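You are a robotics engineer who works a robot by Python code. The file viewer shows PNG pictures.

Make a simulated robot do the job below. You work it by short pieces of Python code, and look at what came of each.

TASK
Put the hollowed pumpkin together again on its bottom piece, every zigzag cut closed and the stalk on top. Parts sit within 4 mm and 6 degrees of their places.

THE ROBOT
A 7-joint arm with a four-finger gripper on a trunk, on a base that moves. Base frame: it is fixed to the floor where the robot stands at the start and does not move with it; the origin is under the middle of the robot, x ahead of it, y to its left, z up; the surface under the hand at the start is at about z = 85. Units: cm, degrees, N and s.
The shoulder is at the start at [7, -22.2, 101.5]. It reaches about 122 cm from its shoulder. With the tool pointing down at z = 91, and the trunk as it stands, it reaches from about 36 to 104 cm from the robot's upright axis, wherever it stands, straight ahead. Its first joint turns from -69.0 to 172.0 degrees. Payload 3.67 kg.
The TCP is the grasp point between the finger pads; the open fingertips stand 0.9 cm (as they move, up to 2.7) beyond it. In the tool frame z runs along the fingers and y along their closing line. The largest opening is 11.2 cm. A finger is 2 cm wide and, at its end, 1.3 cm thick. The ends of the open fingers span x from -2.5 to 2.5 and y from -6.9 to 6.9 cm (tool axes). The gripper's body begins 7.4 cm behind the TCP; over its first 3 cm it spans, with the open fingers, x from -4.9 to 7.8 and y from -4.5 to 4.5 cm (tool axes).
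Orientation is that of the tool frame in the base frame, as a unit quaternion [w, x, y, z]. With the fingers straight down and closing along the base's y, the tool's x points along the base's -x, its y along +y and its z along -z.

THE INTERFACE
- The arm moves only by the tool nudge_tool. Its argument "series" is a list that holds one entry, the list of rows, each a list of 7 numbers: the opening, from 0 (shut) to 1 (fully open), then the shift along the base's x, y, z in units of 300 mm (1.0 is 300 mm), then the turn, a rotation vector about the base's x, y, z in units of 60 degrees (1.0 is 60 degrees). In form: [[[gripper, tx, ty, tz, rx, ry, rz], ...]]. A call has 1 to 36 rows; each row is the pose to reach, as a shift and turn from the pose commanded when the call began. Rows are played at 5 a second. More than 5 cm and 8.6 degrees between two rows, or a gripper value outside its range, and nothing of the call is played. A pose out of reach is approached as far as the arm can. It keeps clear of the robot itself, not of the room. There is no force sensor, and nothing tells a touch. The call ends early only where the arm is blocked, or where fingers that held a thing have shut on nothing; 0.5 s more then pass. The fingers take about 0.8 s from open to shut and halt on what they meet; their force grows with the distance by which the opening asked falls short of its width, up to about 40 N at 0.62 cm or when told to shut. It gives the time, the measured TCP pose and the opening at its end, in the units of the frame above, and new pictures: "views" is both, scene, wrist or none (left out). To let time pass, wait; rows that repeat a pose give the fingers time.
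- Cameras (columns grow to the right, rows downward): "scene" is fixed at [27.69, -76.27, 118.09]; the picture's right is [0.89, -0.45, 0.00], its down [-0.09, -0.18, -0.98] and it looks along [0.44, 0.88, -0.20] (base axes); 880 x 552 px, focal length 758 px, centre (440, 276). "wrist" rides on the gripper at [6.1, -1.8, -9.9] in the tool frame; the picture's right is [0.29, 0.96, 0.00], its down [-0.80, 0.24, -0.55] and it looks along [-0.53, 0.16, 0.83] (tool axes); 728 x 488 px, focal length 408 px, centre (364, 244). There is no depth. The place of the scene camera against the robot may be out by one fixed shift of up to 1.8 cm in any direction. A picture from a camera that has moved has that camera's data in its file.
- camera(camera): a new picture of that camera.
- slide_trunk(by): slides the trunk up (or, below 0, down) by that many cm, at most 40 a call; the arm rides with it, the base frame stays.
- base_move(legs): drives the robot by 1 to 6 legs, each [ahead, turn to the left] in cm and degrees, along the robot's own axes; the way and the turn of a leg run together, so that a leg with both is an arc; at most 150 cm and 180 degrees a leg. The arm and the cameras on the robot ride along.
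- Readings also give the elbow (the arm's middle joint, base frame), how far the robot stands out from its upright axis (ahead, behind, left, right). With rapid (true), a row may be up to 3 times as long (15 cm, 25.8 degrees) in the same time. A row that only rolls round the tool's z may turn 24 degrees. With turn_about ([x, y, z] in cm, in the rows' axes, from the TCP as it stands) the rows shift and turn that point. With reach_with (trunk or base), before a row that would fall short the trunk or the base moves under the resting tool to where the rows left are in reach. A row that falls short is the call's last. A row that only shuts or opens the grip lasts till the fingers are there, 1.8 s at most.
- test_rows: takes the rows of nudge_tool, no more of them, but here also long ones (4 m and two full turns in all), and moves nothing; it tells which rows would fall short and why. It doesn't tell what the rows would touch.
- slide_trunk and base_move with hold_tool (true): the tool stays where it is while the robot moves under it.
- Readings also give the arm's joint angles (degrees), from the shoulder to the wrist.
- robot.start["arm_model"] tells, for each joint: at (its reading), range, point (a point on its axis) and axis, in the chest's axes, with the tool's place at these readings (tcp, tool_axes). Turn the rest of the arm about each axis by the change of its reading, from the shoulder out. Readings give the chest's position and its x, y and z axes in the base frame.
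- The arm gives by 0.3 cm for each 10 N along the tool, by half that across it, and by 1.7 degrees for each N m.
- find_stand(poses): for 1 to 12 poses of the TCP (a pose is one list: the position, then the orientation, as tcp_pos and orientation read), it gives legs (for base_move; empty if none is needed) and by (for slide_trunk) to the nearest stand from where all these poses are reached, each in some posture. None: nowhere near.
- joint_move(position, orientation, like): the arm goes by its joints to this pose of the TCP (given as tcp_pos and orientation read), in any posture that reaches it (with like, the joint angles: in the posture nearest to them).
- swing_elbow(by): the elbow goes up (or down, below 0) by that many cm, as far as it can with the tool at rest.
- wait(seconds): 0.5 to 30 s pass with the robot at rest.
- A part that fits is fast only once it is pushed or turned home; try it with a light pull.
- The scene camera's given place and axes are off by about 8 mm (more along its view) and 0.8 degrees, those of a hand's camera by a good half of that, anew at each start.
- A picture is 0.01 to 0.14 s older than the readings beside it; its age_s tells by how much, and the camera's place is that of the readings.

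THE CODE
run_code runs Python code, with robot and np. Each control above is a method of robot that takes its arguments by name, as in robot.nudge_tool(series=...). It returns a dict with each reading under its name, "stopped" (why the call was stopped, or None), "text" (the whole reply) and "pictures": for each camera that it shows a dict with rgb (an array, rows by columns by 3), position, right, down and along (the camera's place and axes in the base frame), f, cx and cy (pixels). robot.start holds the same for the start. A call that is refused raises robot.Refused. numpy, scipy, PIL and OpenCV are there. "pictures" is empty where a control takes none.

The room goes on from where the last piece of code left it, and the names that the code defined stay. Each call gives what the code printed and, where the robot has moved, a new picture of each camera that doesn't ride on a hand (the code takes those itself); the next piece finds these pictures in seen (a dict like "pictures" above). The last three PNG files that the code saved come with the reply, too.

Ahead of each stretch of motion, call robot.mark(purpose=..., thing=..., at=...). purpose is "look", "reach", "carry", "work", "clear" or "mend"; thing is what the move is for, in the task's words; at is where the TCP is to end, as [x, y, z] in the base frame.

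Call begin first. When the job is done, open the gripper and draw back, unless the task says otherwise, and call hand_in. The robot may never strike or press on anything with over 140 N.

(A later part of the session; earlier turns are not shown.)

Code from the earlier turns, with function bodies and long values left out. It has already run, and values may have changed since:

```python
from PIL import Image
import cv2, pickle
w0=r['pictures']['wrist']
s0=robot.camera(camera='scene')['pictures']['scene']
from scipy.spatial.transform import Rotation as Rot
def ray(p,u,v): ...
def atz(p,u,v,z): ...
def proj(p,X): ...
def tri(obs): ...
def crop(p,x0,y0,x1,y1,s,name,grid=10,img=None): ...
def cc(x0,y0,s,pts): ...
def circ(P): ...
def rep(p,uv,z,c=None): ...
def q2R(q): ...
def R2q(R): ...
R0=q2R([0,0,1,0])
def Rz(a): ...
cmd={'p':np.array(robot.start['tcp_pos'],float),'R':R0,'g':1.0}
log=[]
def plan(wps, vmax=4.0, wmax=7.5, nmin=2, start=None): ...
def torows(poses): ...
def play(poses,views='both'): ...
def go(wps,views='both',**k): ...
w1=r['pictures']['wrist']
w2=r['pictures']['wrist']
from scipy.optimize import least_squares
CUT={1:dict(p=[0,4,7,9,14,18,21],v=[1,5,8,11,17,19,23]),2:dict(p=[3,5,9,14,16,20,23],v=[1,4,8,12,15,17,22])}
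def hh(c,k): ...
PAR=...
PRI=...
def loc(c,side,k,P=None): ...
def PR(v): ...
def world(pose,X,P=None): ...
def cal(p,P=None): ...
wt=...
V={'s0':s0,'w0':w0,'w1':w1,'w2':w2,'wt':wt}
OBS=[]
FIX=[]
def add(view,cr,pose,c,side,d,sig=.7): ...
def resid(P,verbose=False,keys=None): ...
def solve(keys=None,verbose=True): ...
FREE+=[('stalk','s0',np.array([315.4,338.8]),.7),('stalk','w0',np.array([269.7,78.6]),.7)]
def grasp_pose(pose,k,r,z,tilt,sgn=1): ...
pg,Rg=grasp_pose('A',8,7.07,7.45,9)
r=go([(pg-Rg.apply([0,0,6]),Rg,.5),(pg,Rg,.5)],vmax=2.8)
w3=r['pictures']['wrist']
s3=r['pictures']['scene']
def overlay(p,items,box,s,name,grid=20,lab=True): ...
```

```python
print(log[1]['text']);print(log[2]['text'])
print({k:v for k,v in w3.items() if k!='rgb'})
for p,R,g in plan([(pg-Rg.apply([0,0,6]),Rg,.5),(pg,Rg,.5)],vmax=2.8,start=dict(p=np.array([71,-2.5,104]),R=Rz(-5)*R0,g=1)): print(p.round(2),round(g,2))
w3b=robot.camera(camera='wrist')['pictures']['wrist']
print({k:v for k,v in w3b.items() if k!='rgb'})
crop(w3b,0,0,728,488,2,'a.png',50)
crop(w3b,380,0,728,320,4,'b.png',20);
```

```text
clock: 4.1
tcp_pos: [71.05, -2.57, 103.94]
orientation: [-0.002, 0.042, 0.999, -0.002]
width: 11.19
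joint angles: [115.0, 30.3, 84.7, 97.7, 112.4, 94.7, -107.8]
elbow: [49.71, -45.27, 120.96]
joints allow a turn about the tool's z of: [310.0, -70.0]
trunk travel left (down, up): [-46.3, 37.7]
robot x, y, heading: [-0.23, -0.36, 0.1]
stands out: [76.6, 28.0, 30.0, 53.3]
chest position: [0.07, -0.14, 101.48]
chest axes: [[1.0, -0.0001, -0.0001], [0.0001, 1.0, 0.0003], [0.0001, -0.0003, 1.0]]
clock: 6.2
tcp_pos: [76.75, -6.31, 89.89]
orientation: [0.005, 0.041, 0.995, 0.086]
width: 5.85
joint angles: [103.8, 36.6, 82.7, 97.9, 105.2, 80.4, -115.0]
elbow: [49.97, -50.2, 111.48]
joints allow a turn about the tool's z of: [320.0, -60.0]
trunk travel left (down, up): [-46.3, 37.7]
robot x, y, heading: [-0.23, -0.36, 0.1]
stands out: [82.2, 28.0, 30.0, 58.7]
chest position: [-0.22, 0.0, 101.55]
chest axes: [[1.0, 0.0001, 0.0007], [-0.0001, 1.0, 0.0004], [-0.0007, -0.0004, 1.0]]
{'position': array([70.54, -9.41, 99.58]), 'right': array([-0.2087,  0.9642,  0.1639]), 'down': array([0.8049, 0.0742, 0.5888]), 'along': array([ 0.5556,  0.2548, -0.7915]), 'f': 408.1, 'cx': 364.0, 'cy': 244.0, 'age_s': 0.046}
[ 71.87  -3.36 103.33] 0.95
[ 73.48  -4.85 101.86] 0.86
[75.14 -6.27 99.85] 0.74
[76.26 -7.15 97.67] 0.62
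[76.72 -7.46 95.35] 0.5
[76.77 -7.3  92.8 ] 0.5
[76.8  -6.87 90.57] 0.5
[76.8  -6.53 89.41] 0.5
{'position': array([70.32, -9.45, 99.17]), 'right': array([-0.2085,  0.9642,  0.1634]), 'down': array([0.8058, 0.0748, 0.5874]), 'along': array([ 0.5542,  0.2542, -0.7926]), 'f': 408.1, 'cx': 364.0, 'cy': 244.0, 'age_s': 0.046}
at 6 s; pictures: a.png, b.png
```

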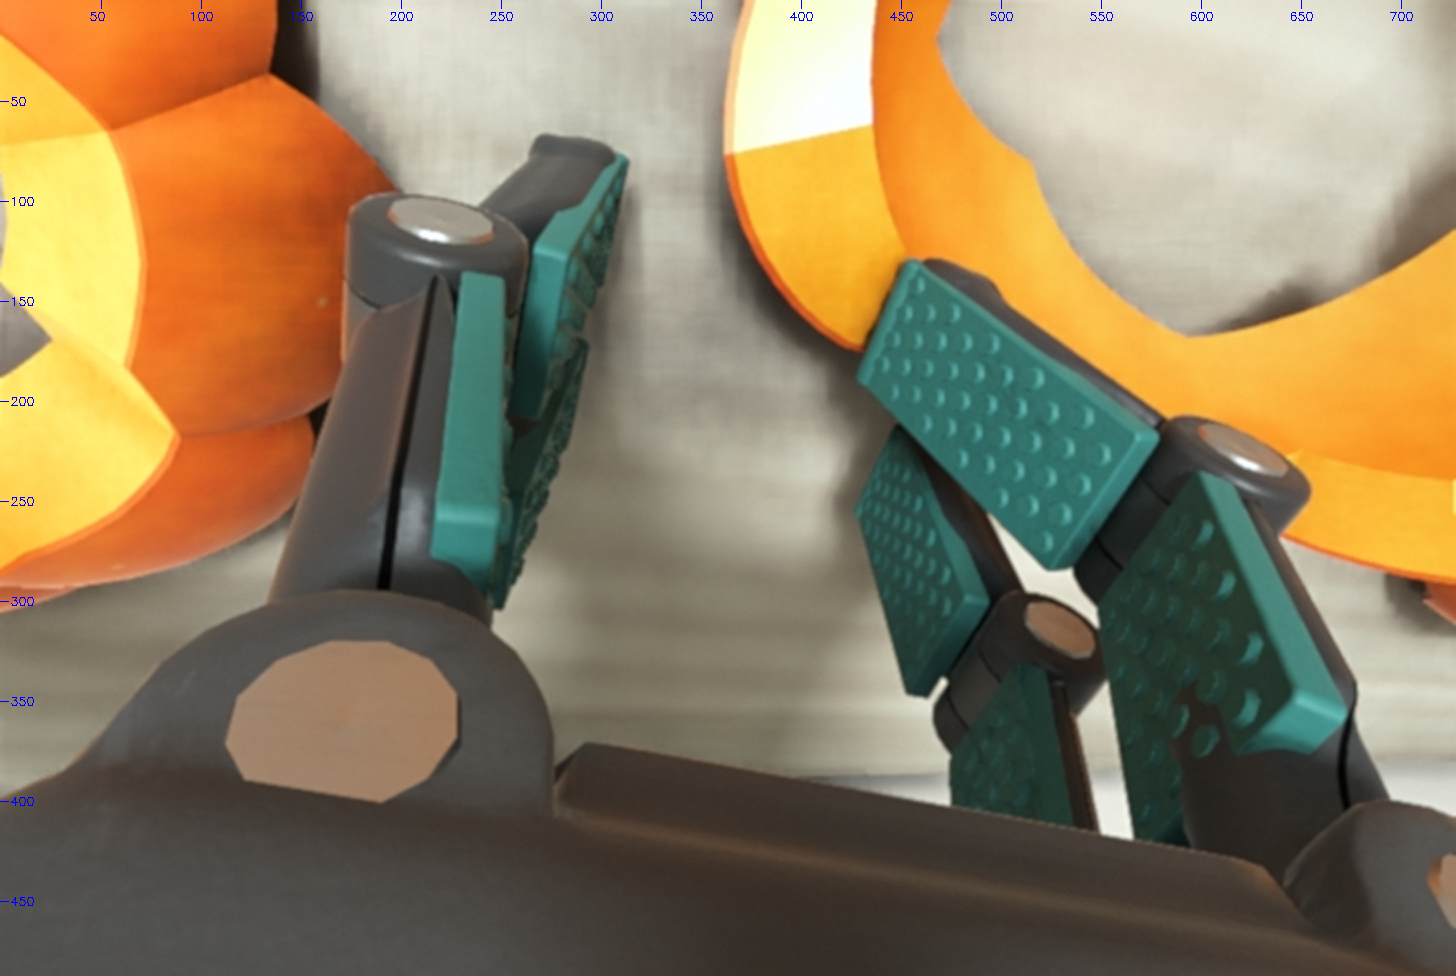

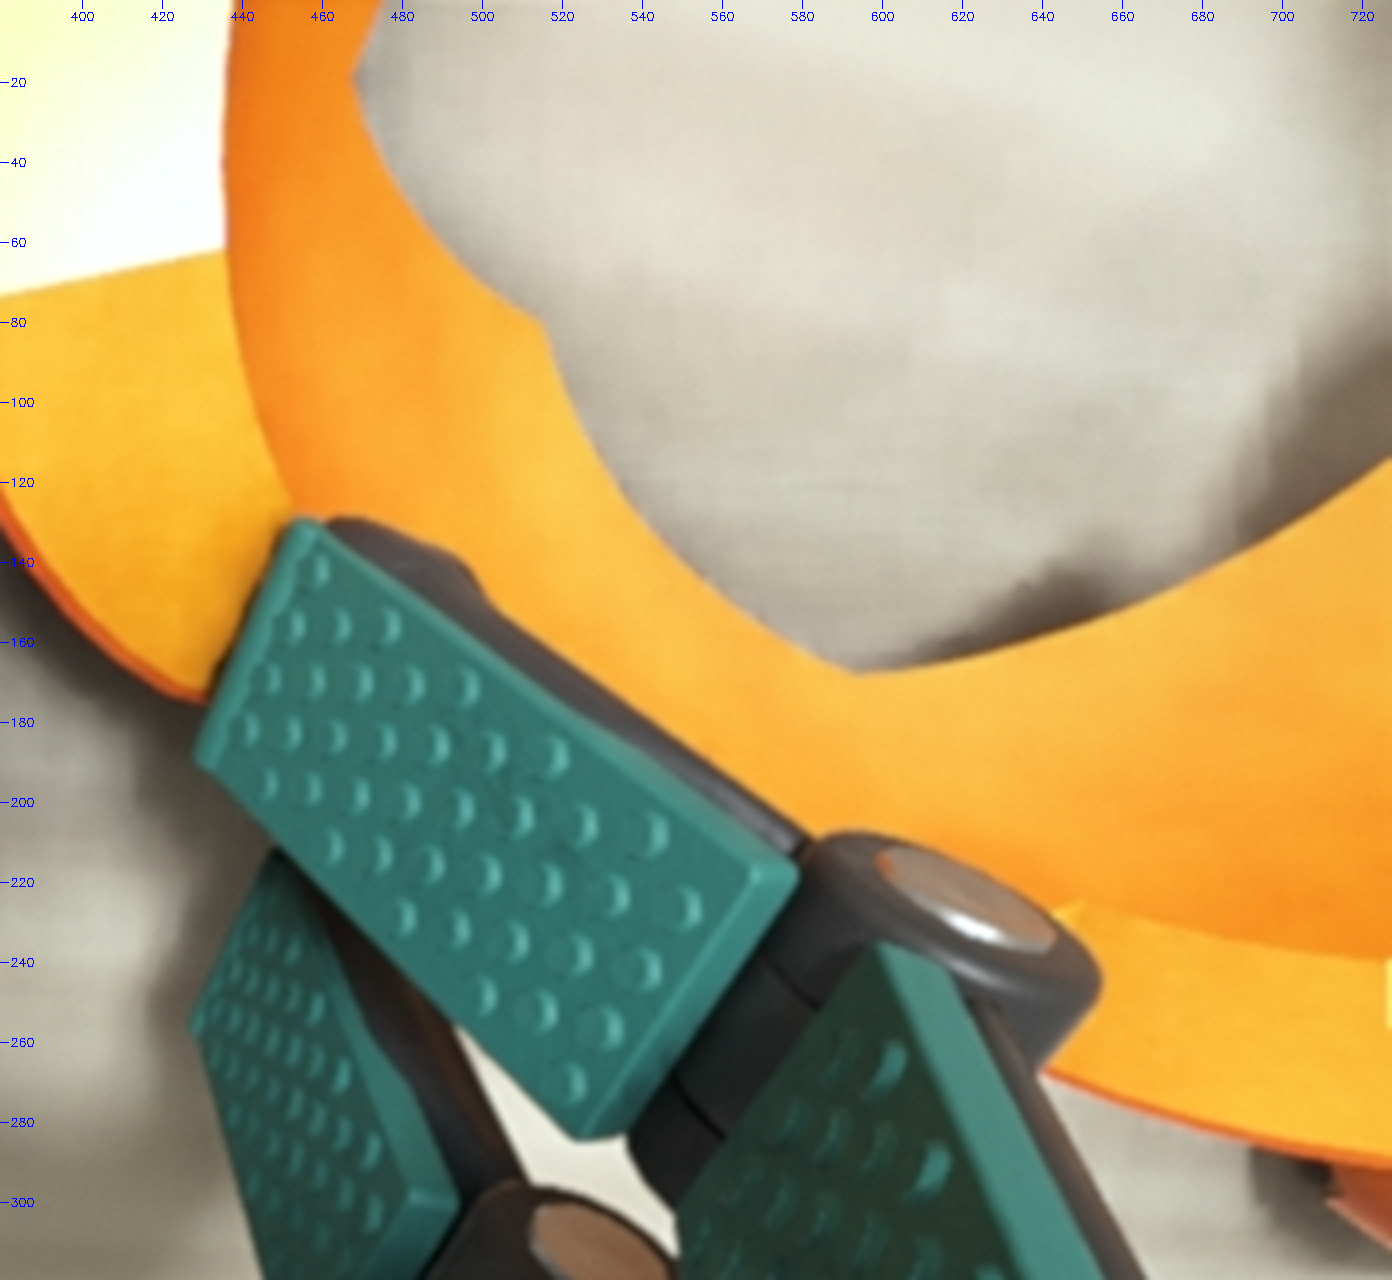

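```python
V['w3']=w3;V['w3b']=w3b
PAR['A3']=PAR['A'].copy();PAR['A3b']=PAR['A'].copy()
add('w3',(0,0,2),'A3',1,'i',{11:(990,190),14:(1115,360),17:(1312,275),18:(1432,285)})
add('w3',(0,0,2),'A3',2,'i',{9:(938,120),17:(1418,415),16:(1372,478)})
add('w3',(0,0,2),'A3',2,'o',{9:(797,132),16:(1345,565)})
add('w3b',(380,0,4),'A3b',1,'i',{9:(352,78),11:(542,320),14:(857,675)})
add('w3b',(380,0,4),'A3b',2,'i',{9:(226,248),12:(1085,900)})
add('w3b',(0,0,2),'A3b',2,'o',{9:(733,152)})
solve(['A3','A3b'],['A3','A3b'])
c2,c3,c1,cs=cal(w2),cal(w3b),cal(w1),cal(s0)
print('speck on C',tri([(c2,207,137.3),(c3,160.5,150)]),tri([(c2,207,137.3),(c1,197,281)]))
print('table back edge',atz(c2,170,281,85),atz(c2,500,330,85),atz(c3,430,389,85),atz(c3,720,385,85))
s3b=robot.camera(camera='scene')['pictures']['scene']
crop(s3b,300,300,720,500,4,'a.png',20)
crop(w3,0,0,728,488,2,'b.png',50);
```

```text
w3 A3 1 i rms 0.61 {}
w3 A3 2 i rms 4.55 {16: [-11.1, 0.6]}
w3 A3 2 o rms 0.76 {}
w3b A3b 1 i rms 1.01 {}
w3b A3b 2 i rms 73.85 {9: [2.3, -0.6], 12: [-142.3, -39.4]}
w3b A3b 2 o rms 1.13 {}
A3 [ 70.7    2.18  82.9    8.31   4.38 148.74] +- [0.04 0.07 0.06 0.33 0.26 0.1 ]
A3b [ 68.91   1.78  84.5   18.12  11.53 158.55] +- [0.03 0.08 0.07 0.68 0.53 0.31]
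speck on C (array([ 77.35494056, -12.98941521,  85.57770226]), [array([ 0.3, -0.3]), array([-0.5,  0.7])]) (array([ 80.85999837, -16.81181578,  78.10845526]), [array([-16.5,   0.3]), array([12.7, -0.9])])
table back edge [ 91.93399092 -16.55746984  85.        ] [91.72607659 15.06284474 85.        ] [91.5213804   1.25973613 85.        ] [91.8494599  25.75933374 85.        ]
at 6 s; pictures: a.png, b.png
```

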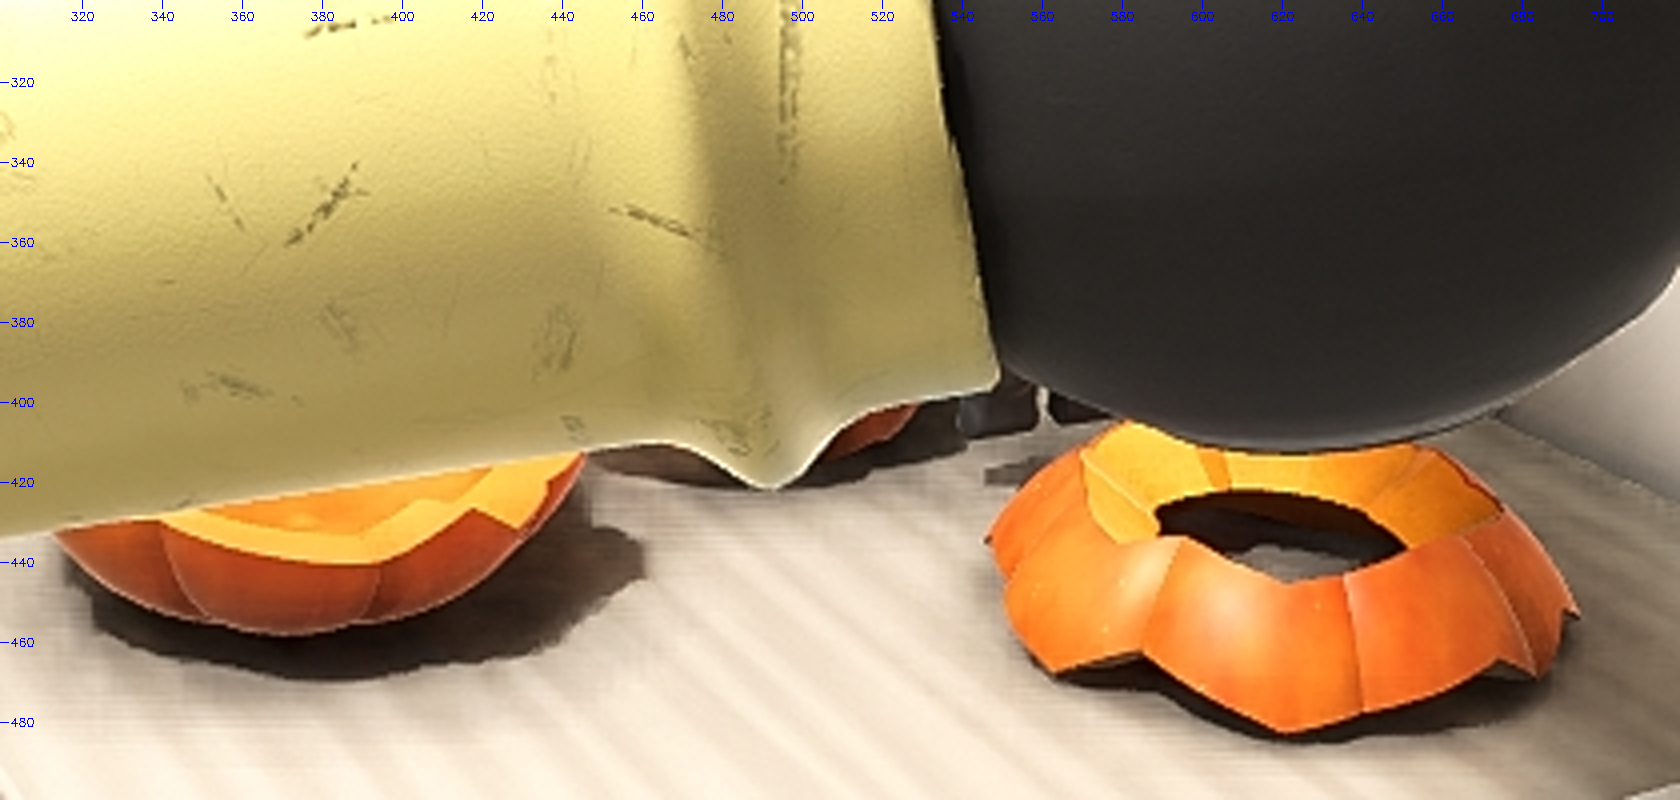

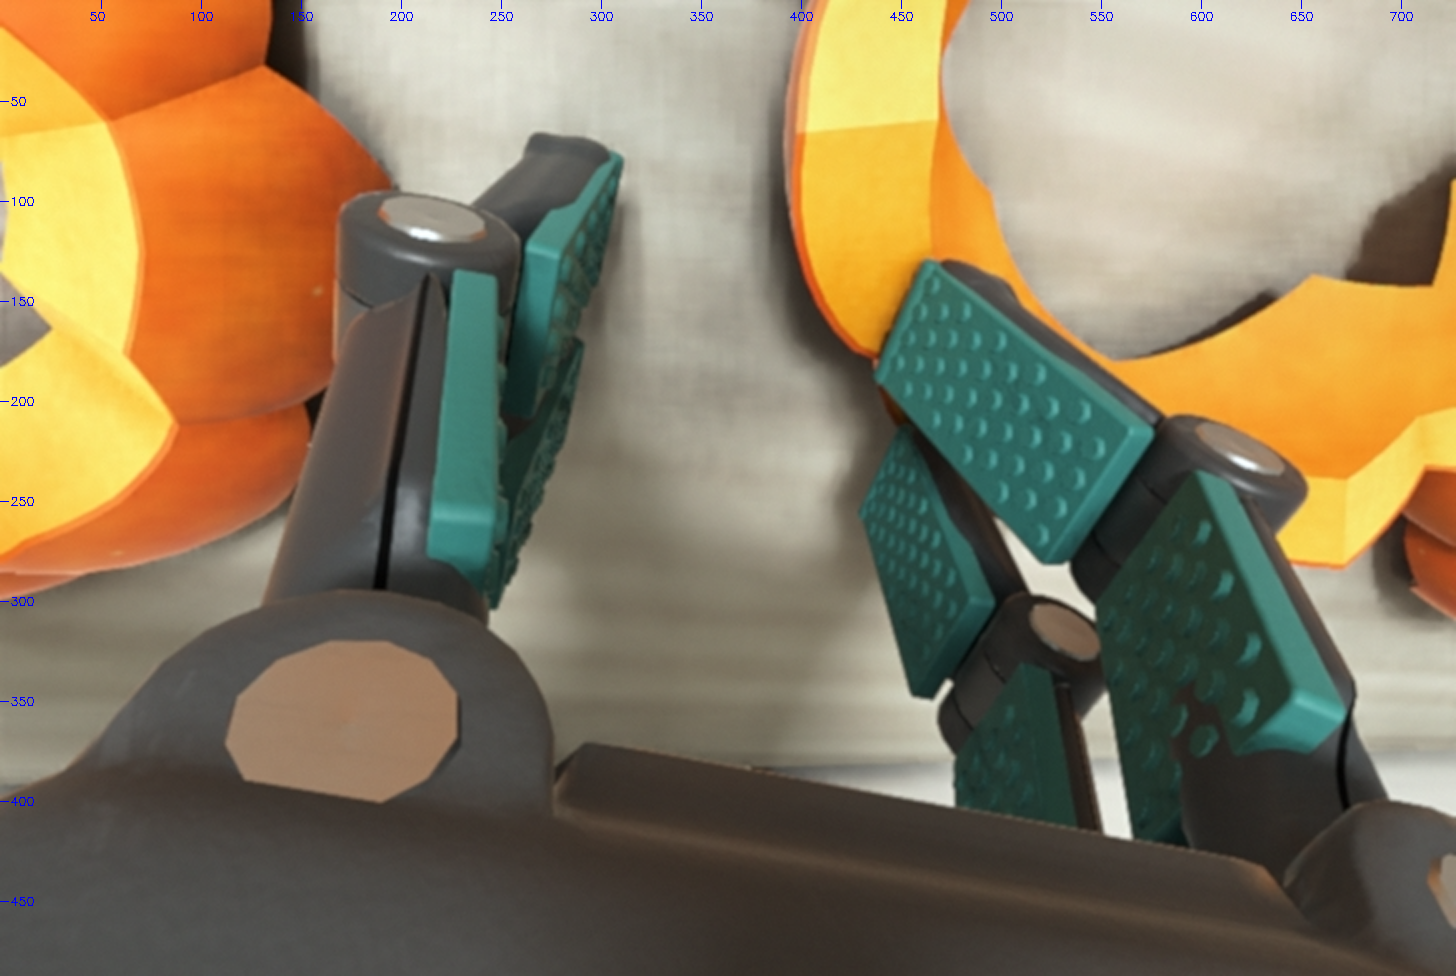

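```python
OBS[:]=[o for o in OBS if o[1] not in('A3','A3b')];del PAR['A3'],PAR['A3b']
def snap(n):
    V['w'+n]=robot.camera(camera='wrist')['pictures']['wrist'];V['s'+n]=robot.camera(camera='scene')['pictures']['scene'];return V['w'+n],V['s'+n]
robot.mark(purpose='mend',thing='lowest ring of the pumpkin',at=[70,-5,96])
p0=cmd['p'].copy()
ps=[(p0+[0,0,dz],Rg,.5) for dz in(.3,.7,1.2,1.8,2.6,3.6)]
ps+=[(np.array(p),Rg,.55) for p in([76,-6.35,94.3],[74.3,-6,95.3],[72.3,-5.5,95.8],[70.7,-5.15,96],[70,-5,96])]
r=play(ps,'none')
```

```text
log 3 rows 11 stopped None tcp [69.91, -4.97, 95.92] err [-0.09  0.03 -0.08] [-0.01 -0.4   0.04] w 6.14 q [108.6, 38.1, 85.1, 106.1, 108.2, 83.6, -107.6] elbow [48.31, -51.46, 114.77]
at 9 s; pictures: scene
```

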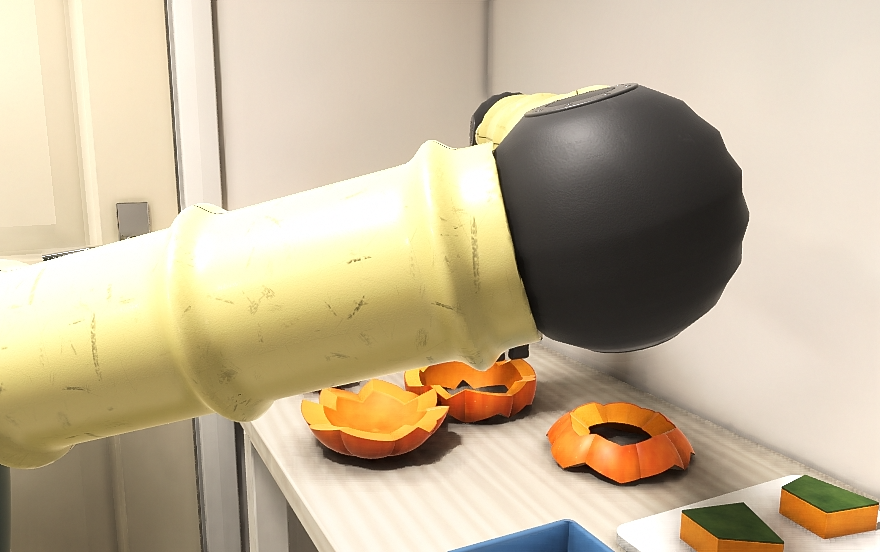

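```python
w4,s4=snap('4');print(w4['position'])
crop(w4,0,0,728,488,2,'a.png',50);crop(w4,280,0,728,380,3.5,'b.png',20);
```

```text
[ 63.58  -7.78 105.6 ]
at 9 s; pictures: a.png, b.png
```

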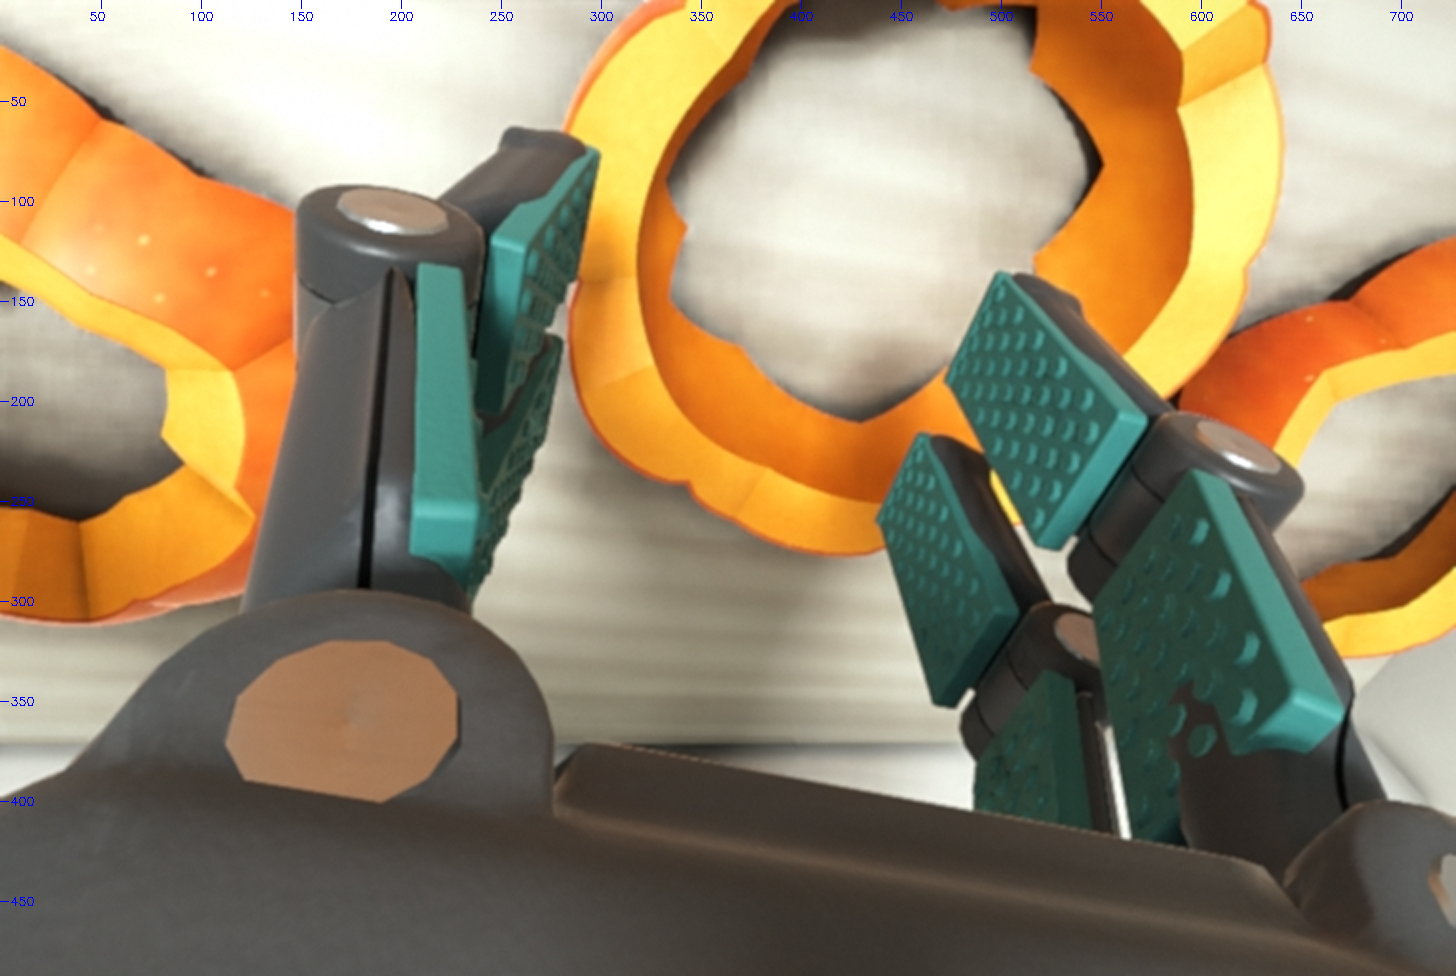

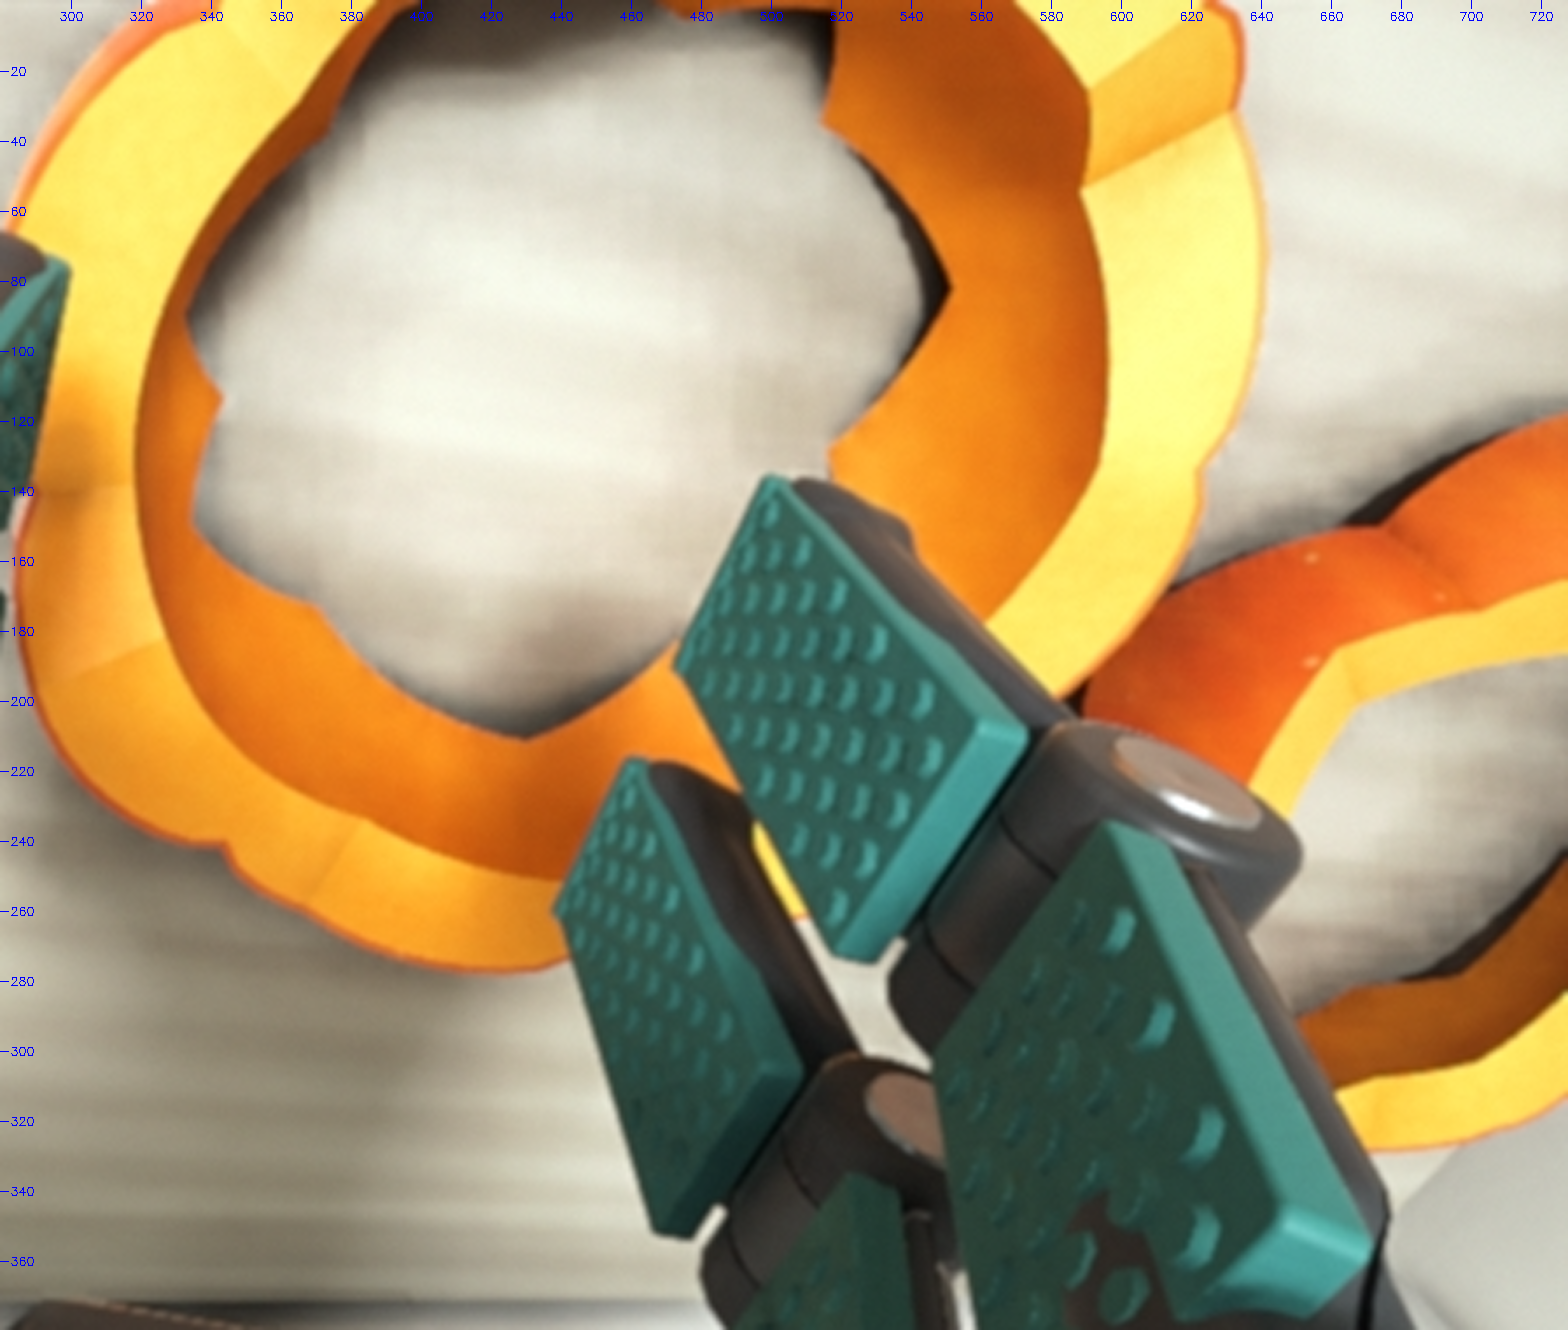

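```python
PAR['A4']=np.array([69,0,82,0,0,155.]);PRI['A4']=(PAR['A4'].copy(),np.array([9,9,9,1,1,99]))
add('w4',(280,0,3.5),'A4',1,'i',{5:(328,135),7:(186,315),8:(225,398),9:(192,522),11:(318,605),14:(527,741),19:(828,448),21:(953,287),23:(820,122),0:(836,10)})
add('w4',(280,0,3.5),'A4',2,'i',{8:(135,484),9:(165,638),12:(365,818),22:(1080,190),23:(1088,92)})
add('w4',(280,0,3.5),'A4',2,'o',{22:(1234,110),20:(1200,472),11:(222,845),12:(303,908)})
solve(['A4'],['A4'])
overlay(s4,[('A4',1,'o'),('A4',2,'i'),('A4',2,'o'),('bot',1,'i'),('bot',1,'o')],(290,340,560,470),6,'a.png')
print(grasp_pose('A4',8,7.07,7.45,9)[0])
```

```text
w4 A4 1 i rms 0.30 {}
w4 A4 2 i rms 0.48 {}
w4 A4 2 o rms 0.57 {}
A4 [ 69.79   0.14  81.92  -0.07   0.33 161.61] +- [0.02 0.03 0.03 0.27 0.23 0.13]
[71.25202401 -6.77688881 89.37405656]
at 9 s; pictures: a.png
```

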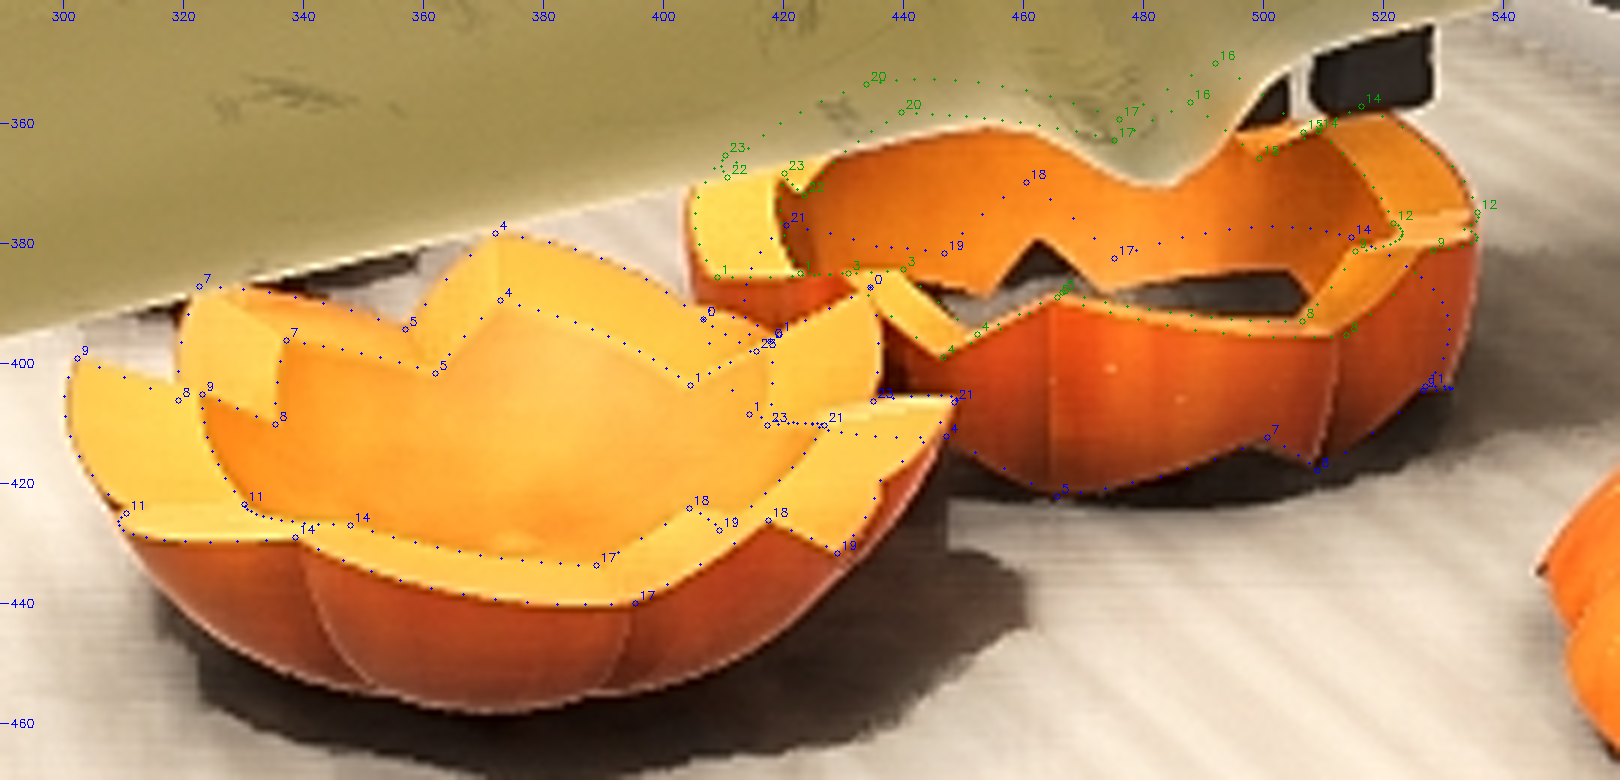

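```python
w4b,s4b=snap('4b')
print(np.abs(w4b['rgb'].astype(int)-w4['rgb']).mean(),np.abs(s4b['rgb'].astype(int)-s4['rgb'])[350:430,400:540].mean())
print(proj(cal(s4),world('A4',loc(1,'i',[19,18,17,14]))),proj(cal(s4),world('A4',loc(2,'i',[17,15,14]))))
crop(s4b,395,345,545,430,10,'a.png')
overlay(s4b,[('A4',1,'i'),('A4',2,'i')],(395,345,545,430),10,'b.png',10)
overlay(w4b,[('A4',1,'i'),('A4',2,'i'),('A4',2,'o')],(260,0,660,300),4,'c.png')
```

```text
0.829631860625713 0.78875
[[454.81027924 389.65244396]
 [463.25375722 379.31271671]
 [473.92119716 388.8851882 ]
 [504.67720355 385.08951513]] [[475.23748874 362.77772006]
 [499.27316888 365.90354614]
 [509.14761986 361.37175741]]
at 9 s; pictures: a.png, b.png, c.png
```

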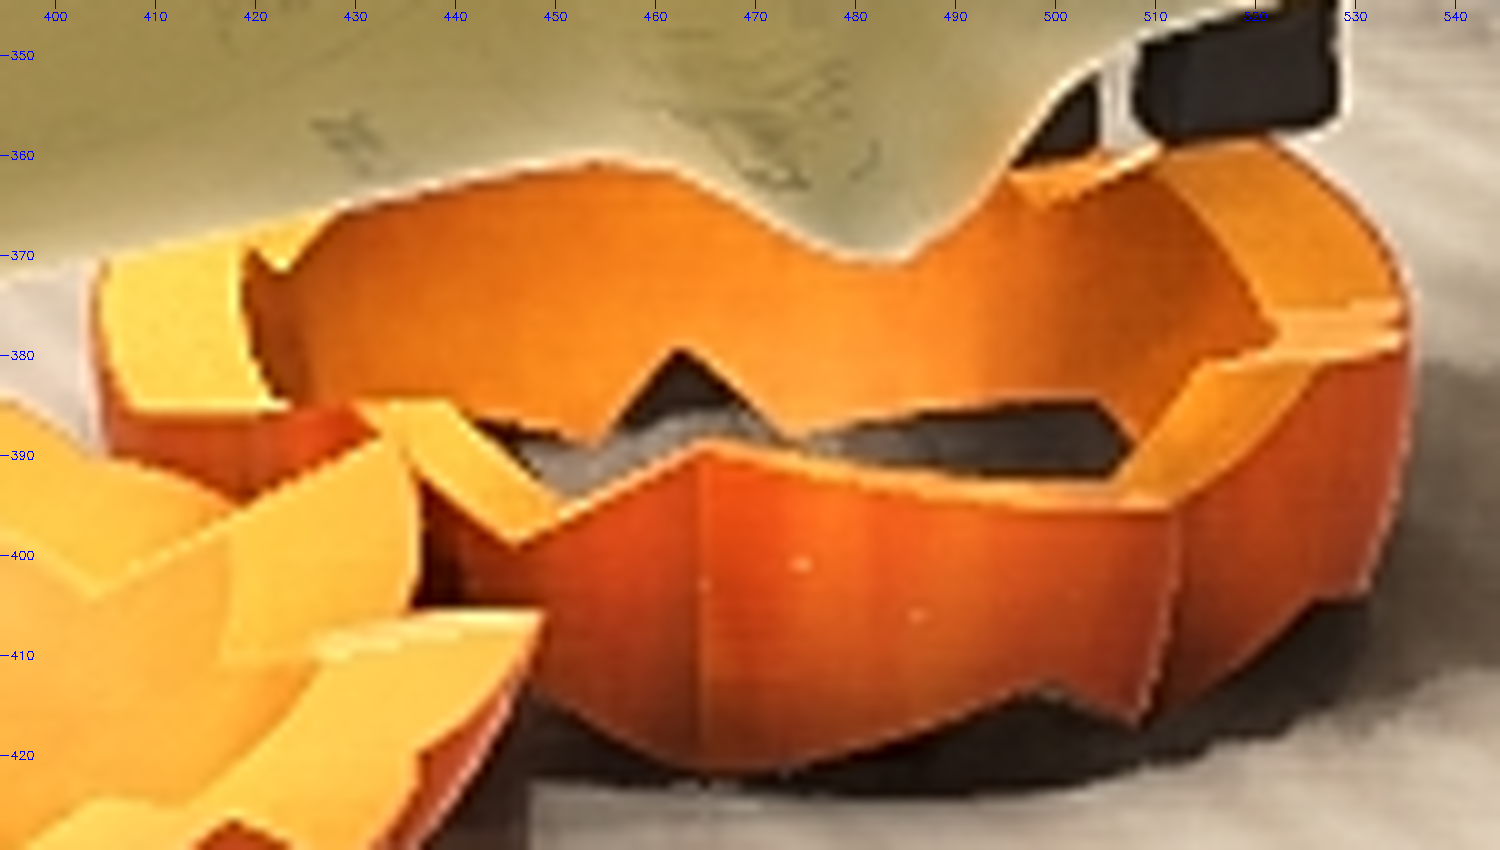

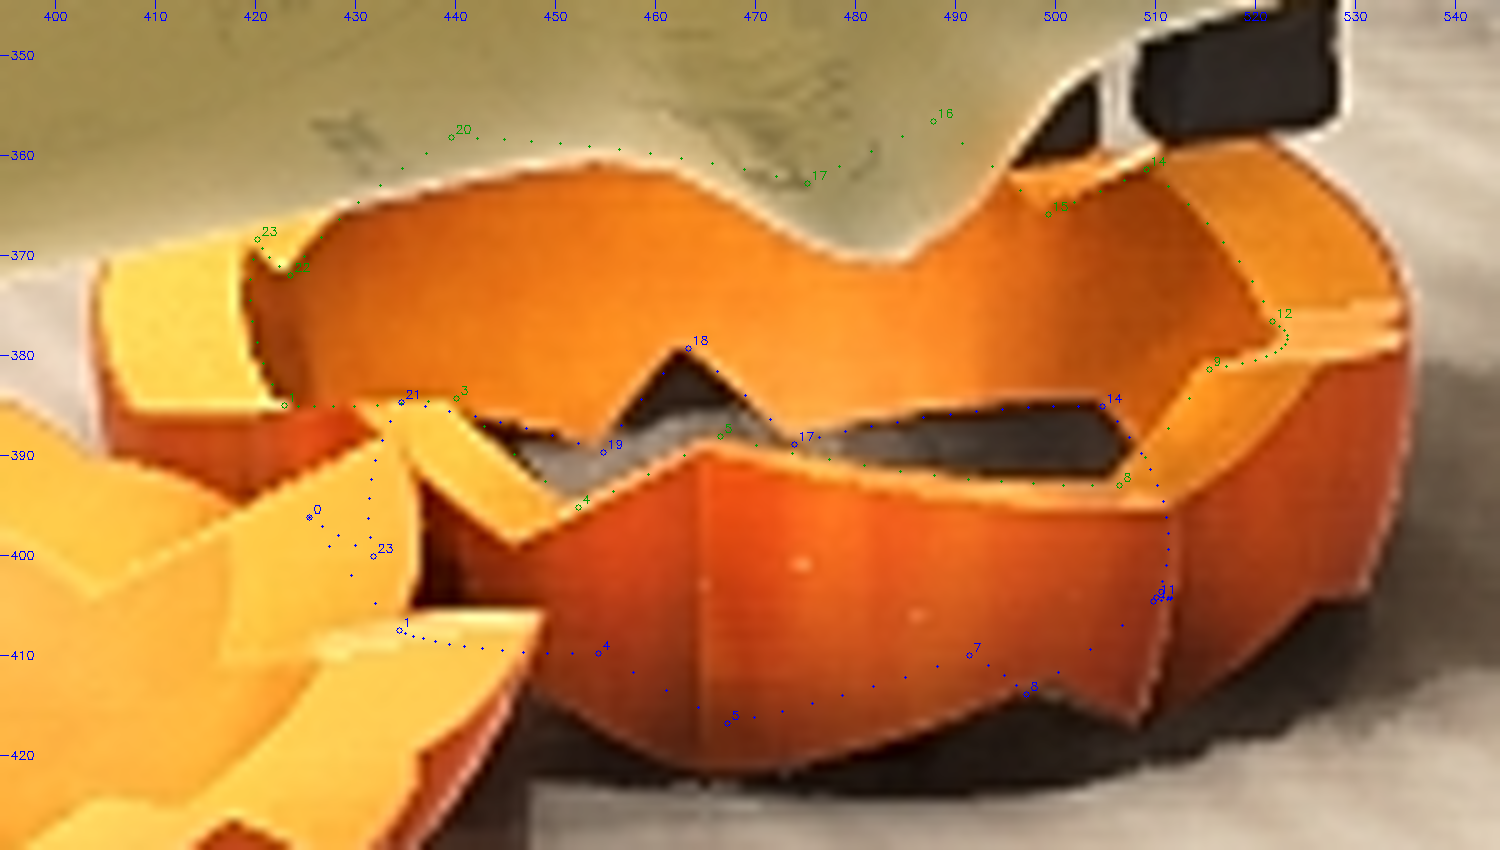

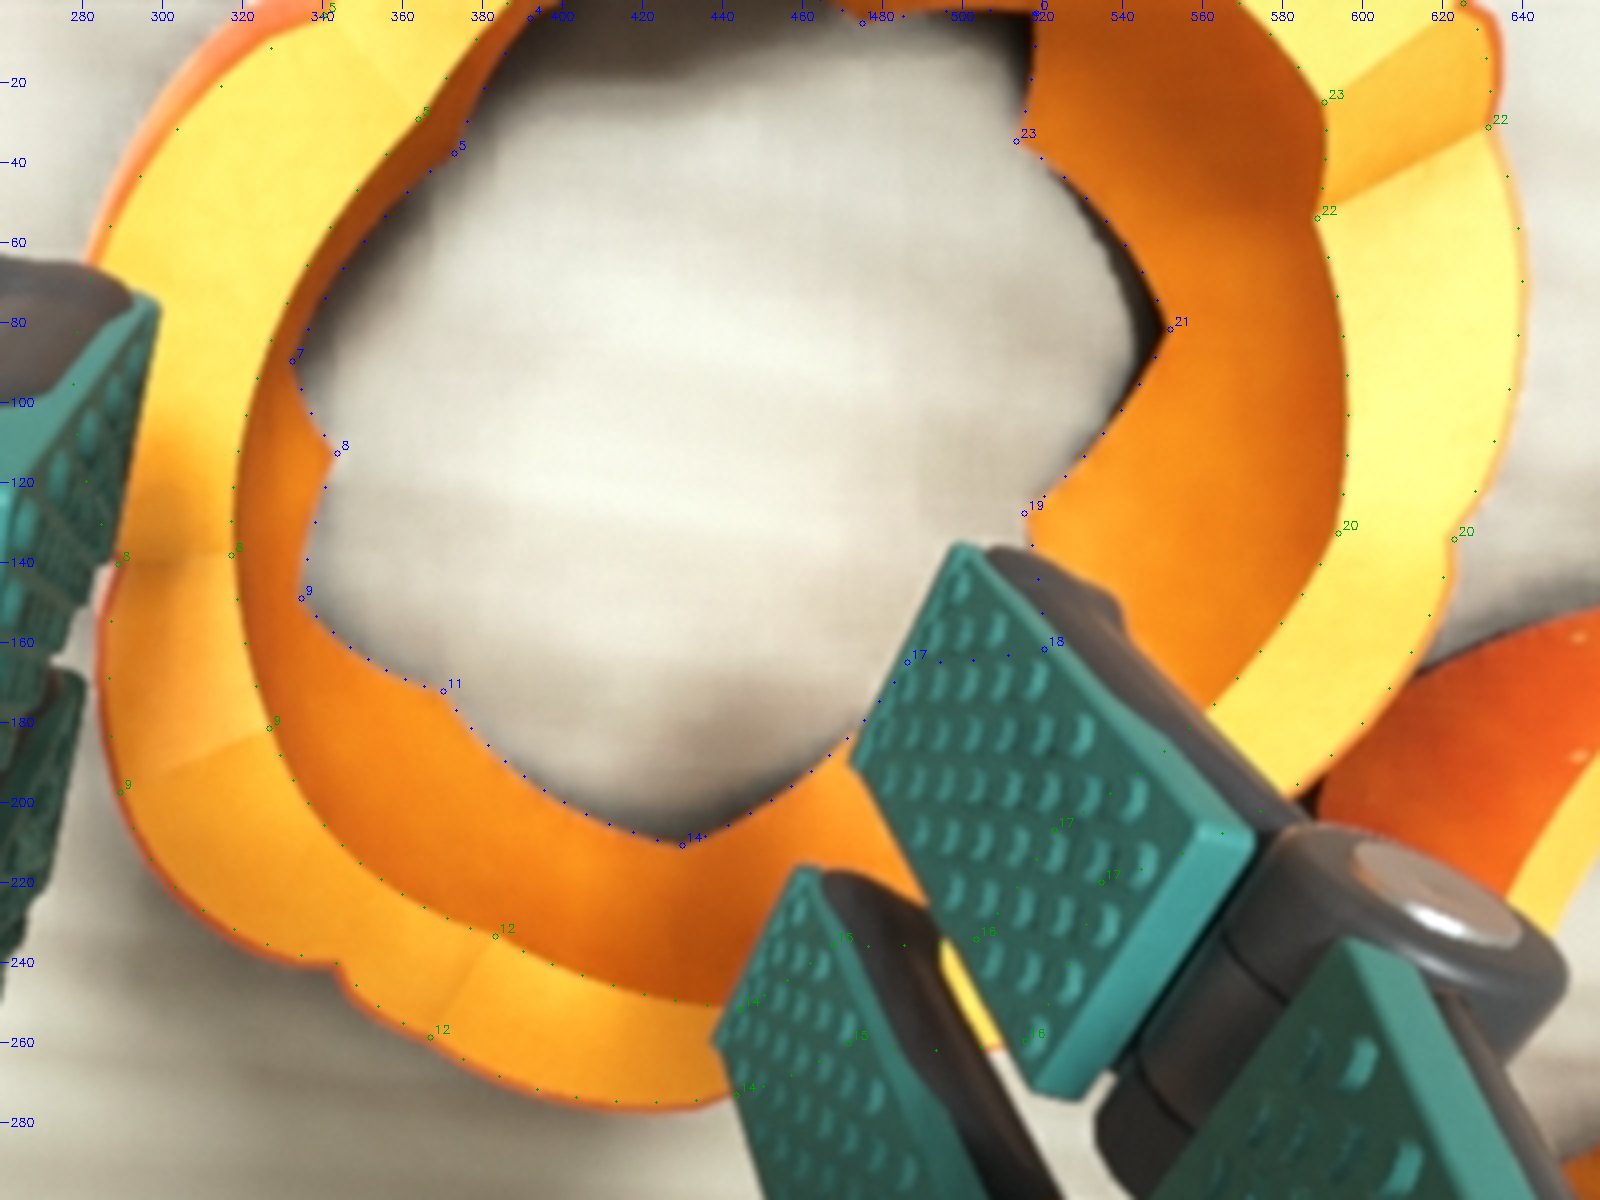

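```python
vA=PAR['A4'].copy();vA[3:5]=0;vA[2]=81.95;vA[0]+=.03
pg,Rg=grasp_pose(vA,8,7.07,7.45,9)
robot.mark(purpose='reach',thing='lowest ring of the pumpkin',at=pg.tolist())
r=go([(pg-Rg.apply([0,0,3.2]),Rg,.5),(pg,Rg,.45)],views='none',vmax=1.8)
```

```text
log 4 rows 6 stopped None tcp [71.24, -6.85, 89.35] err [ 0.   -0.06 -0.05] [-0.09 -0.34 -0.13] w 5.16 q [103.5, 39.2, 83.6, 105.2, 105.8, 82.2, -126.7] elbow [48.4, -52.27, 111.05]
at 11 s; pictures: scene
```

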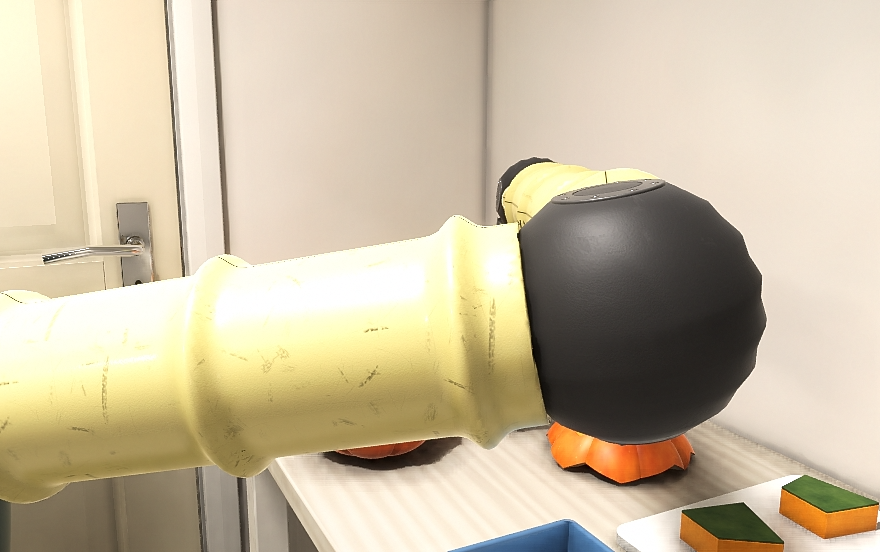

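```python
w5,s5=snap('5');print(w5['position'])
overlay(w5,[('A4',1,'i'),('A4',2,'i'),('A4',2,'o')],(0,0,728,488),2,'a.png',50)
```

```text
[ 65.96 -11.35  99.02]
at 11 s; pictures: a.png
```

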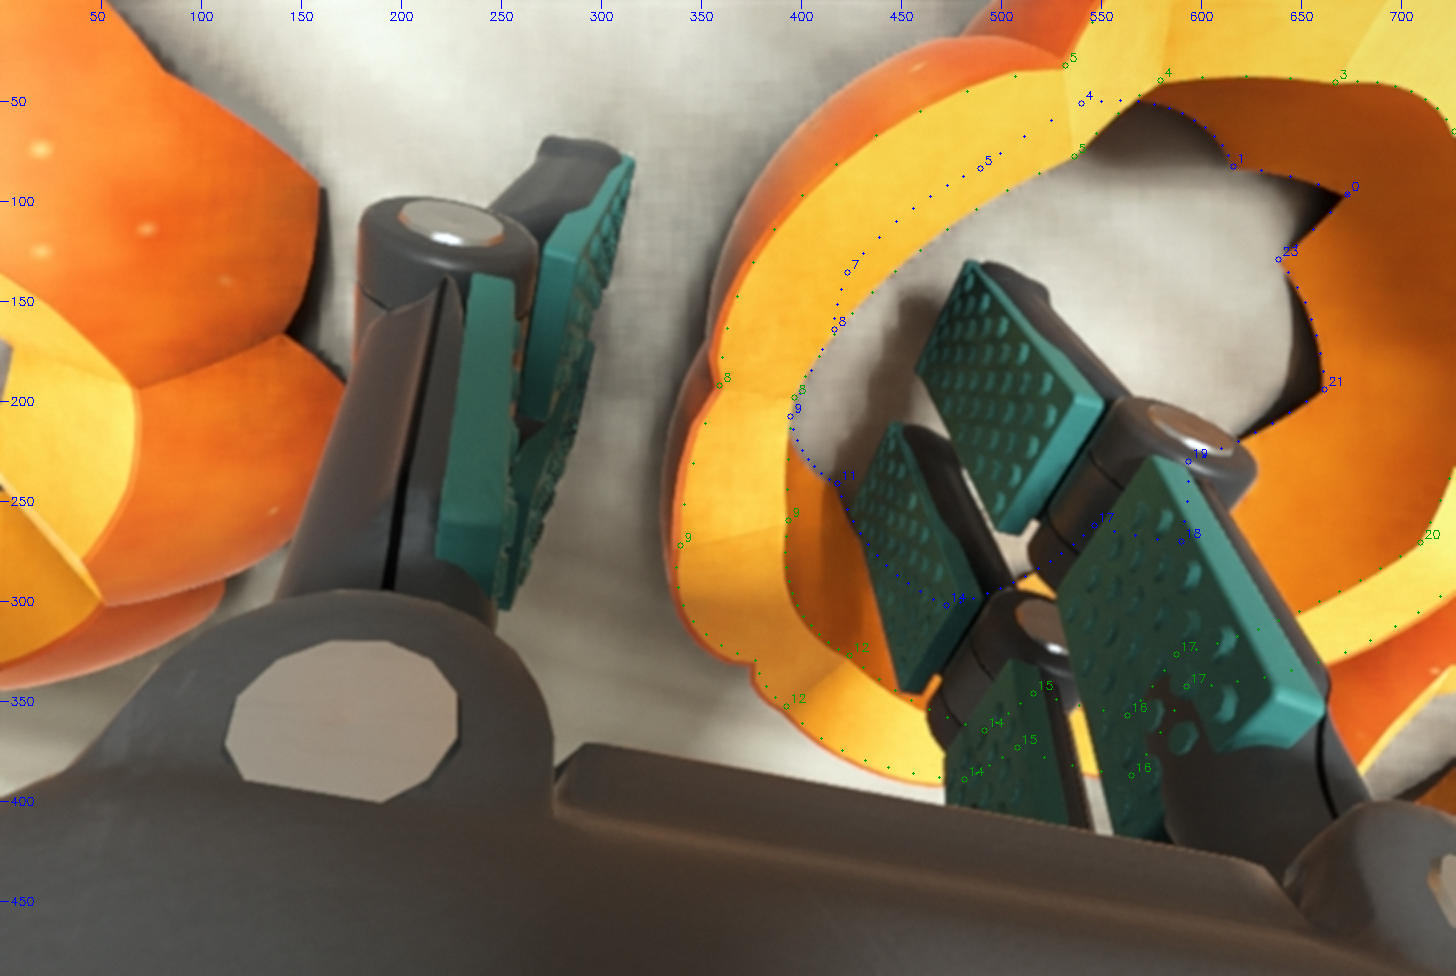

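```python
r=play([(pg,Rg,g) for g in(.32,.22,0)],'none')
```

```text
log 5 rows 3 stopped None tcp [71.27, -6.84, 89.39] err [ 0.03 -0.05 -0.01] [ 0.01 -0.21 -0.12] w 2.63 q [103.5, 39.3, 83.6, 105.1, 106.0, 82.2, -126.8] elbow [48.4, -52.27, 111.05]
at 12 s; pictures: scene
```

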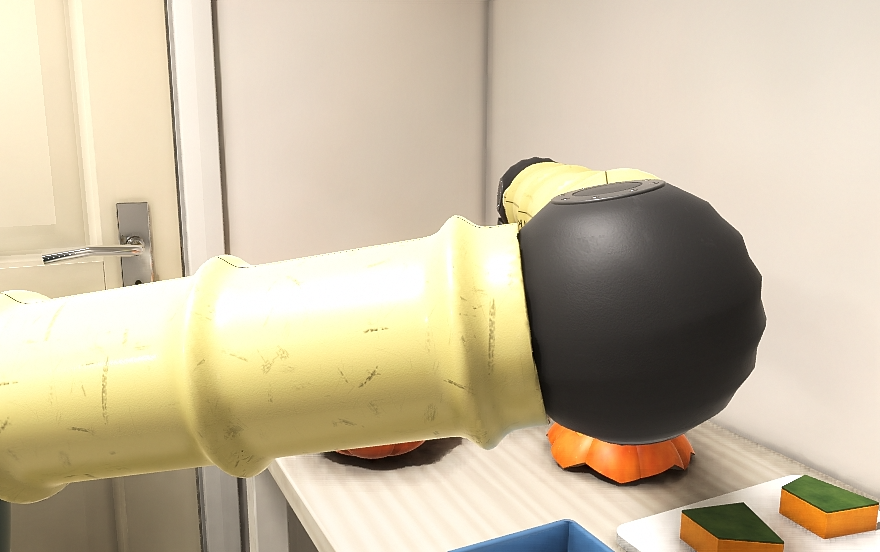

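```python
w6,s6=snap('6');print(w6['position'])
overlay(w6,[('A4',1,'i'),('A4',2,'i'),('A4',2,'o')],(300,0,728,410),3.5,'a.png',20)
```

```text
[ 66.   -11.35  98.96]
at 12 s; pictures: a.png
```

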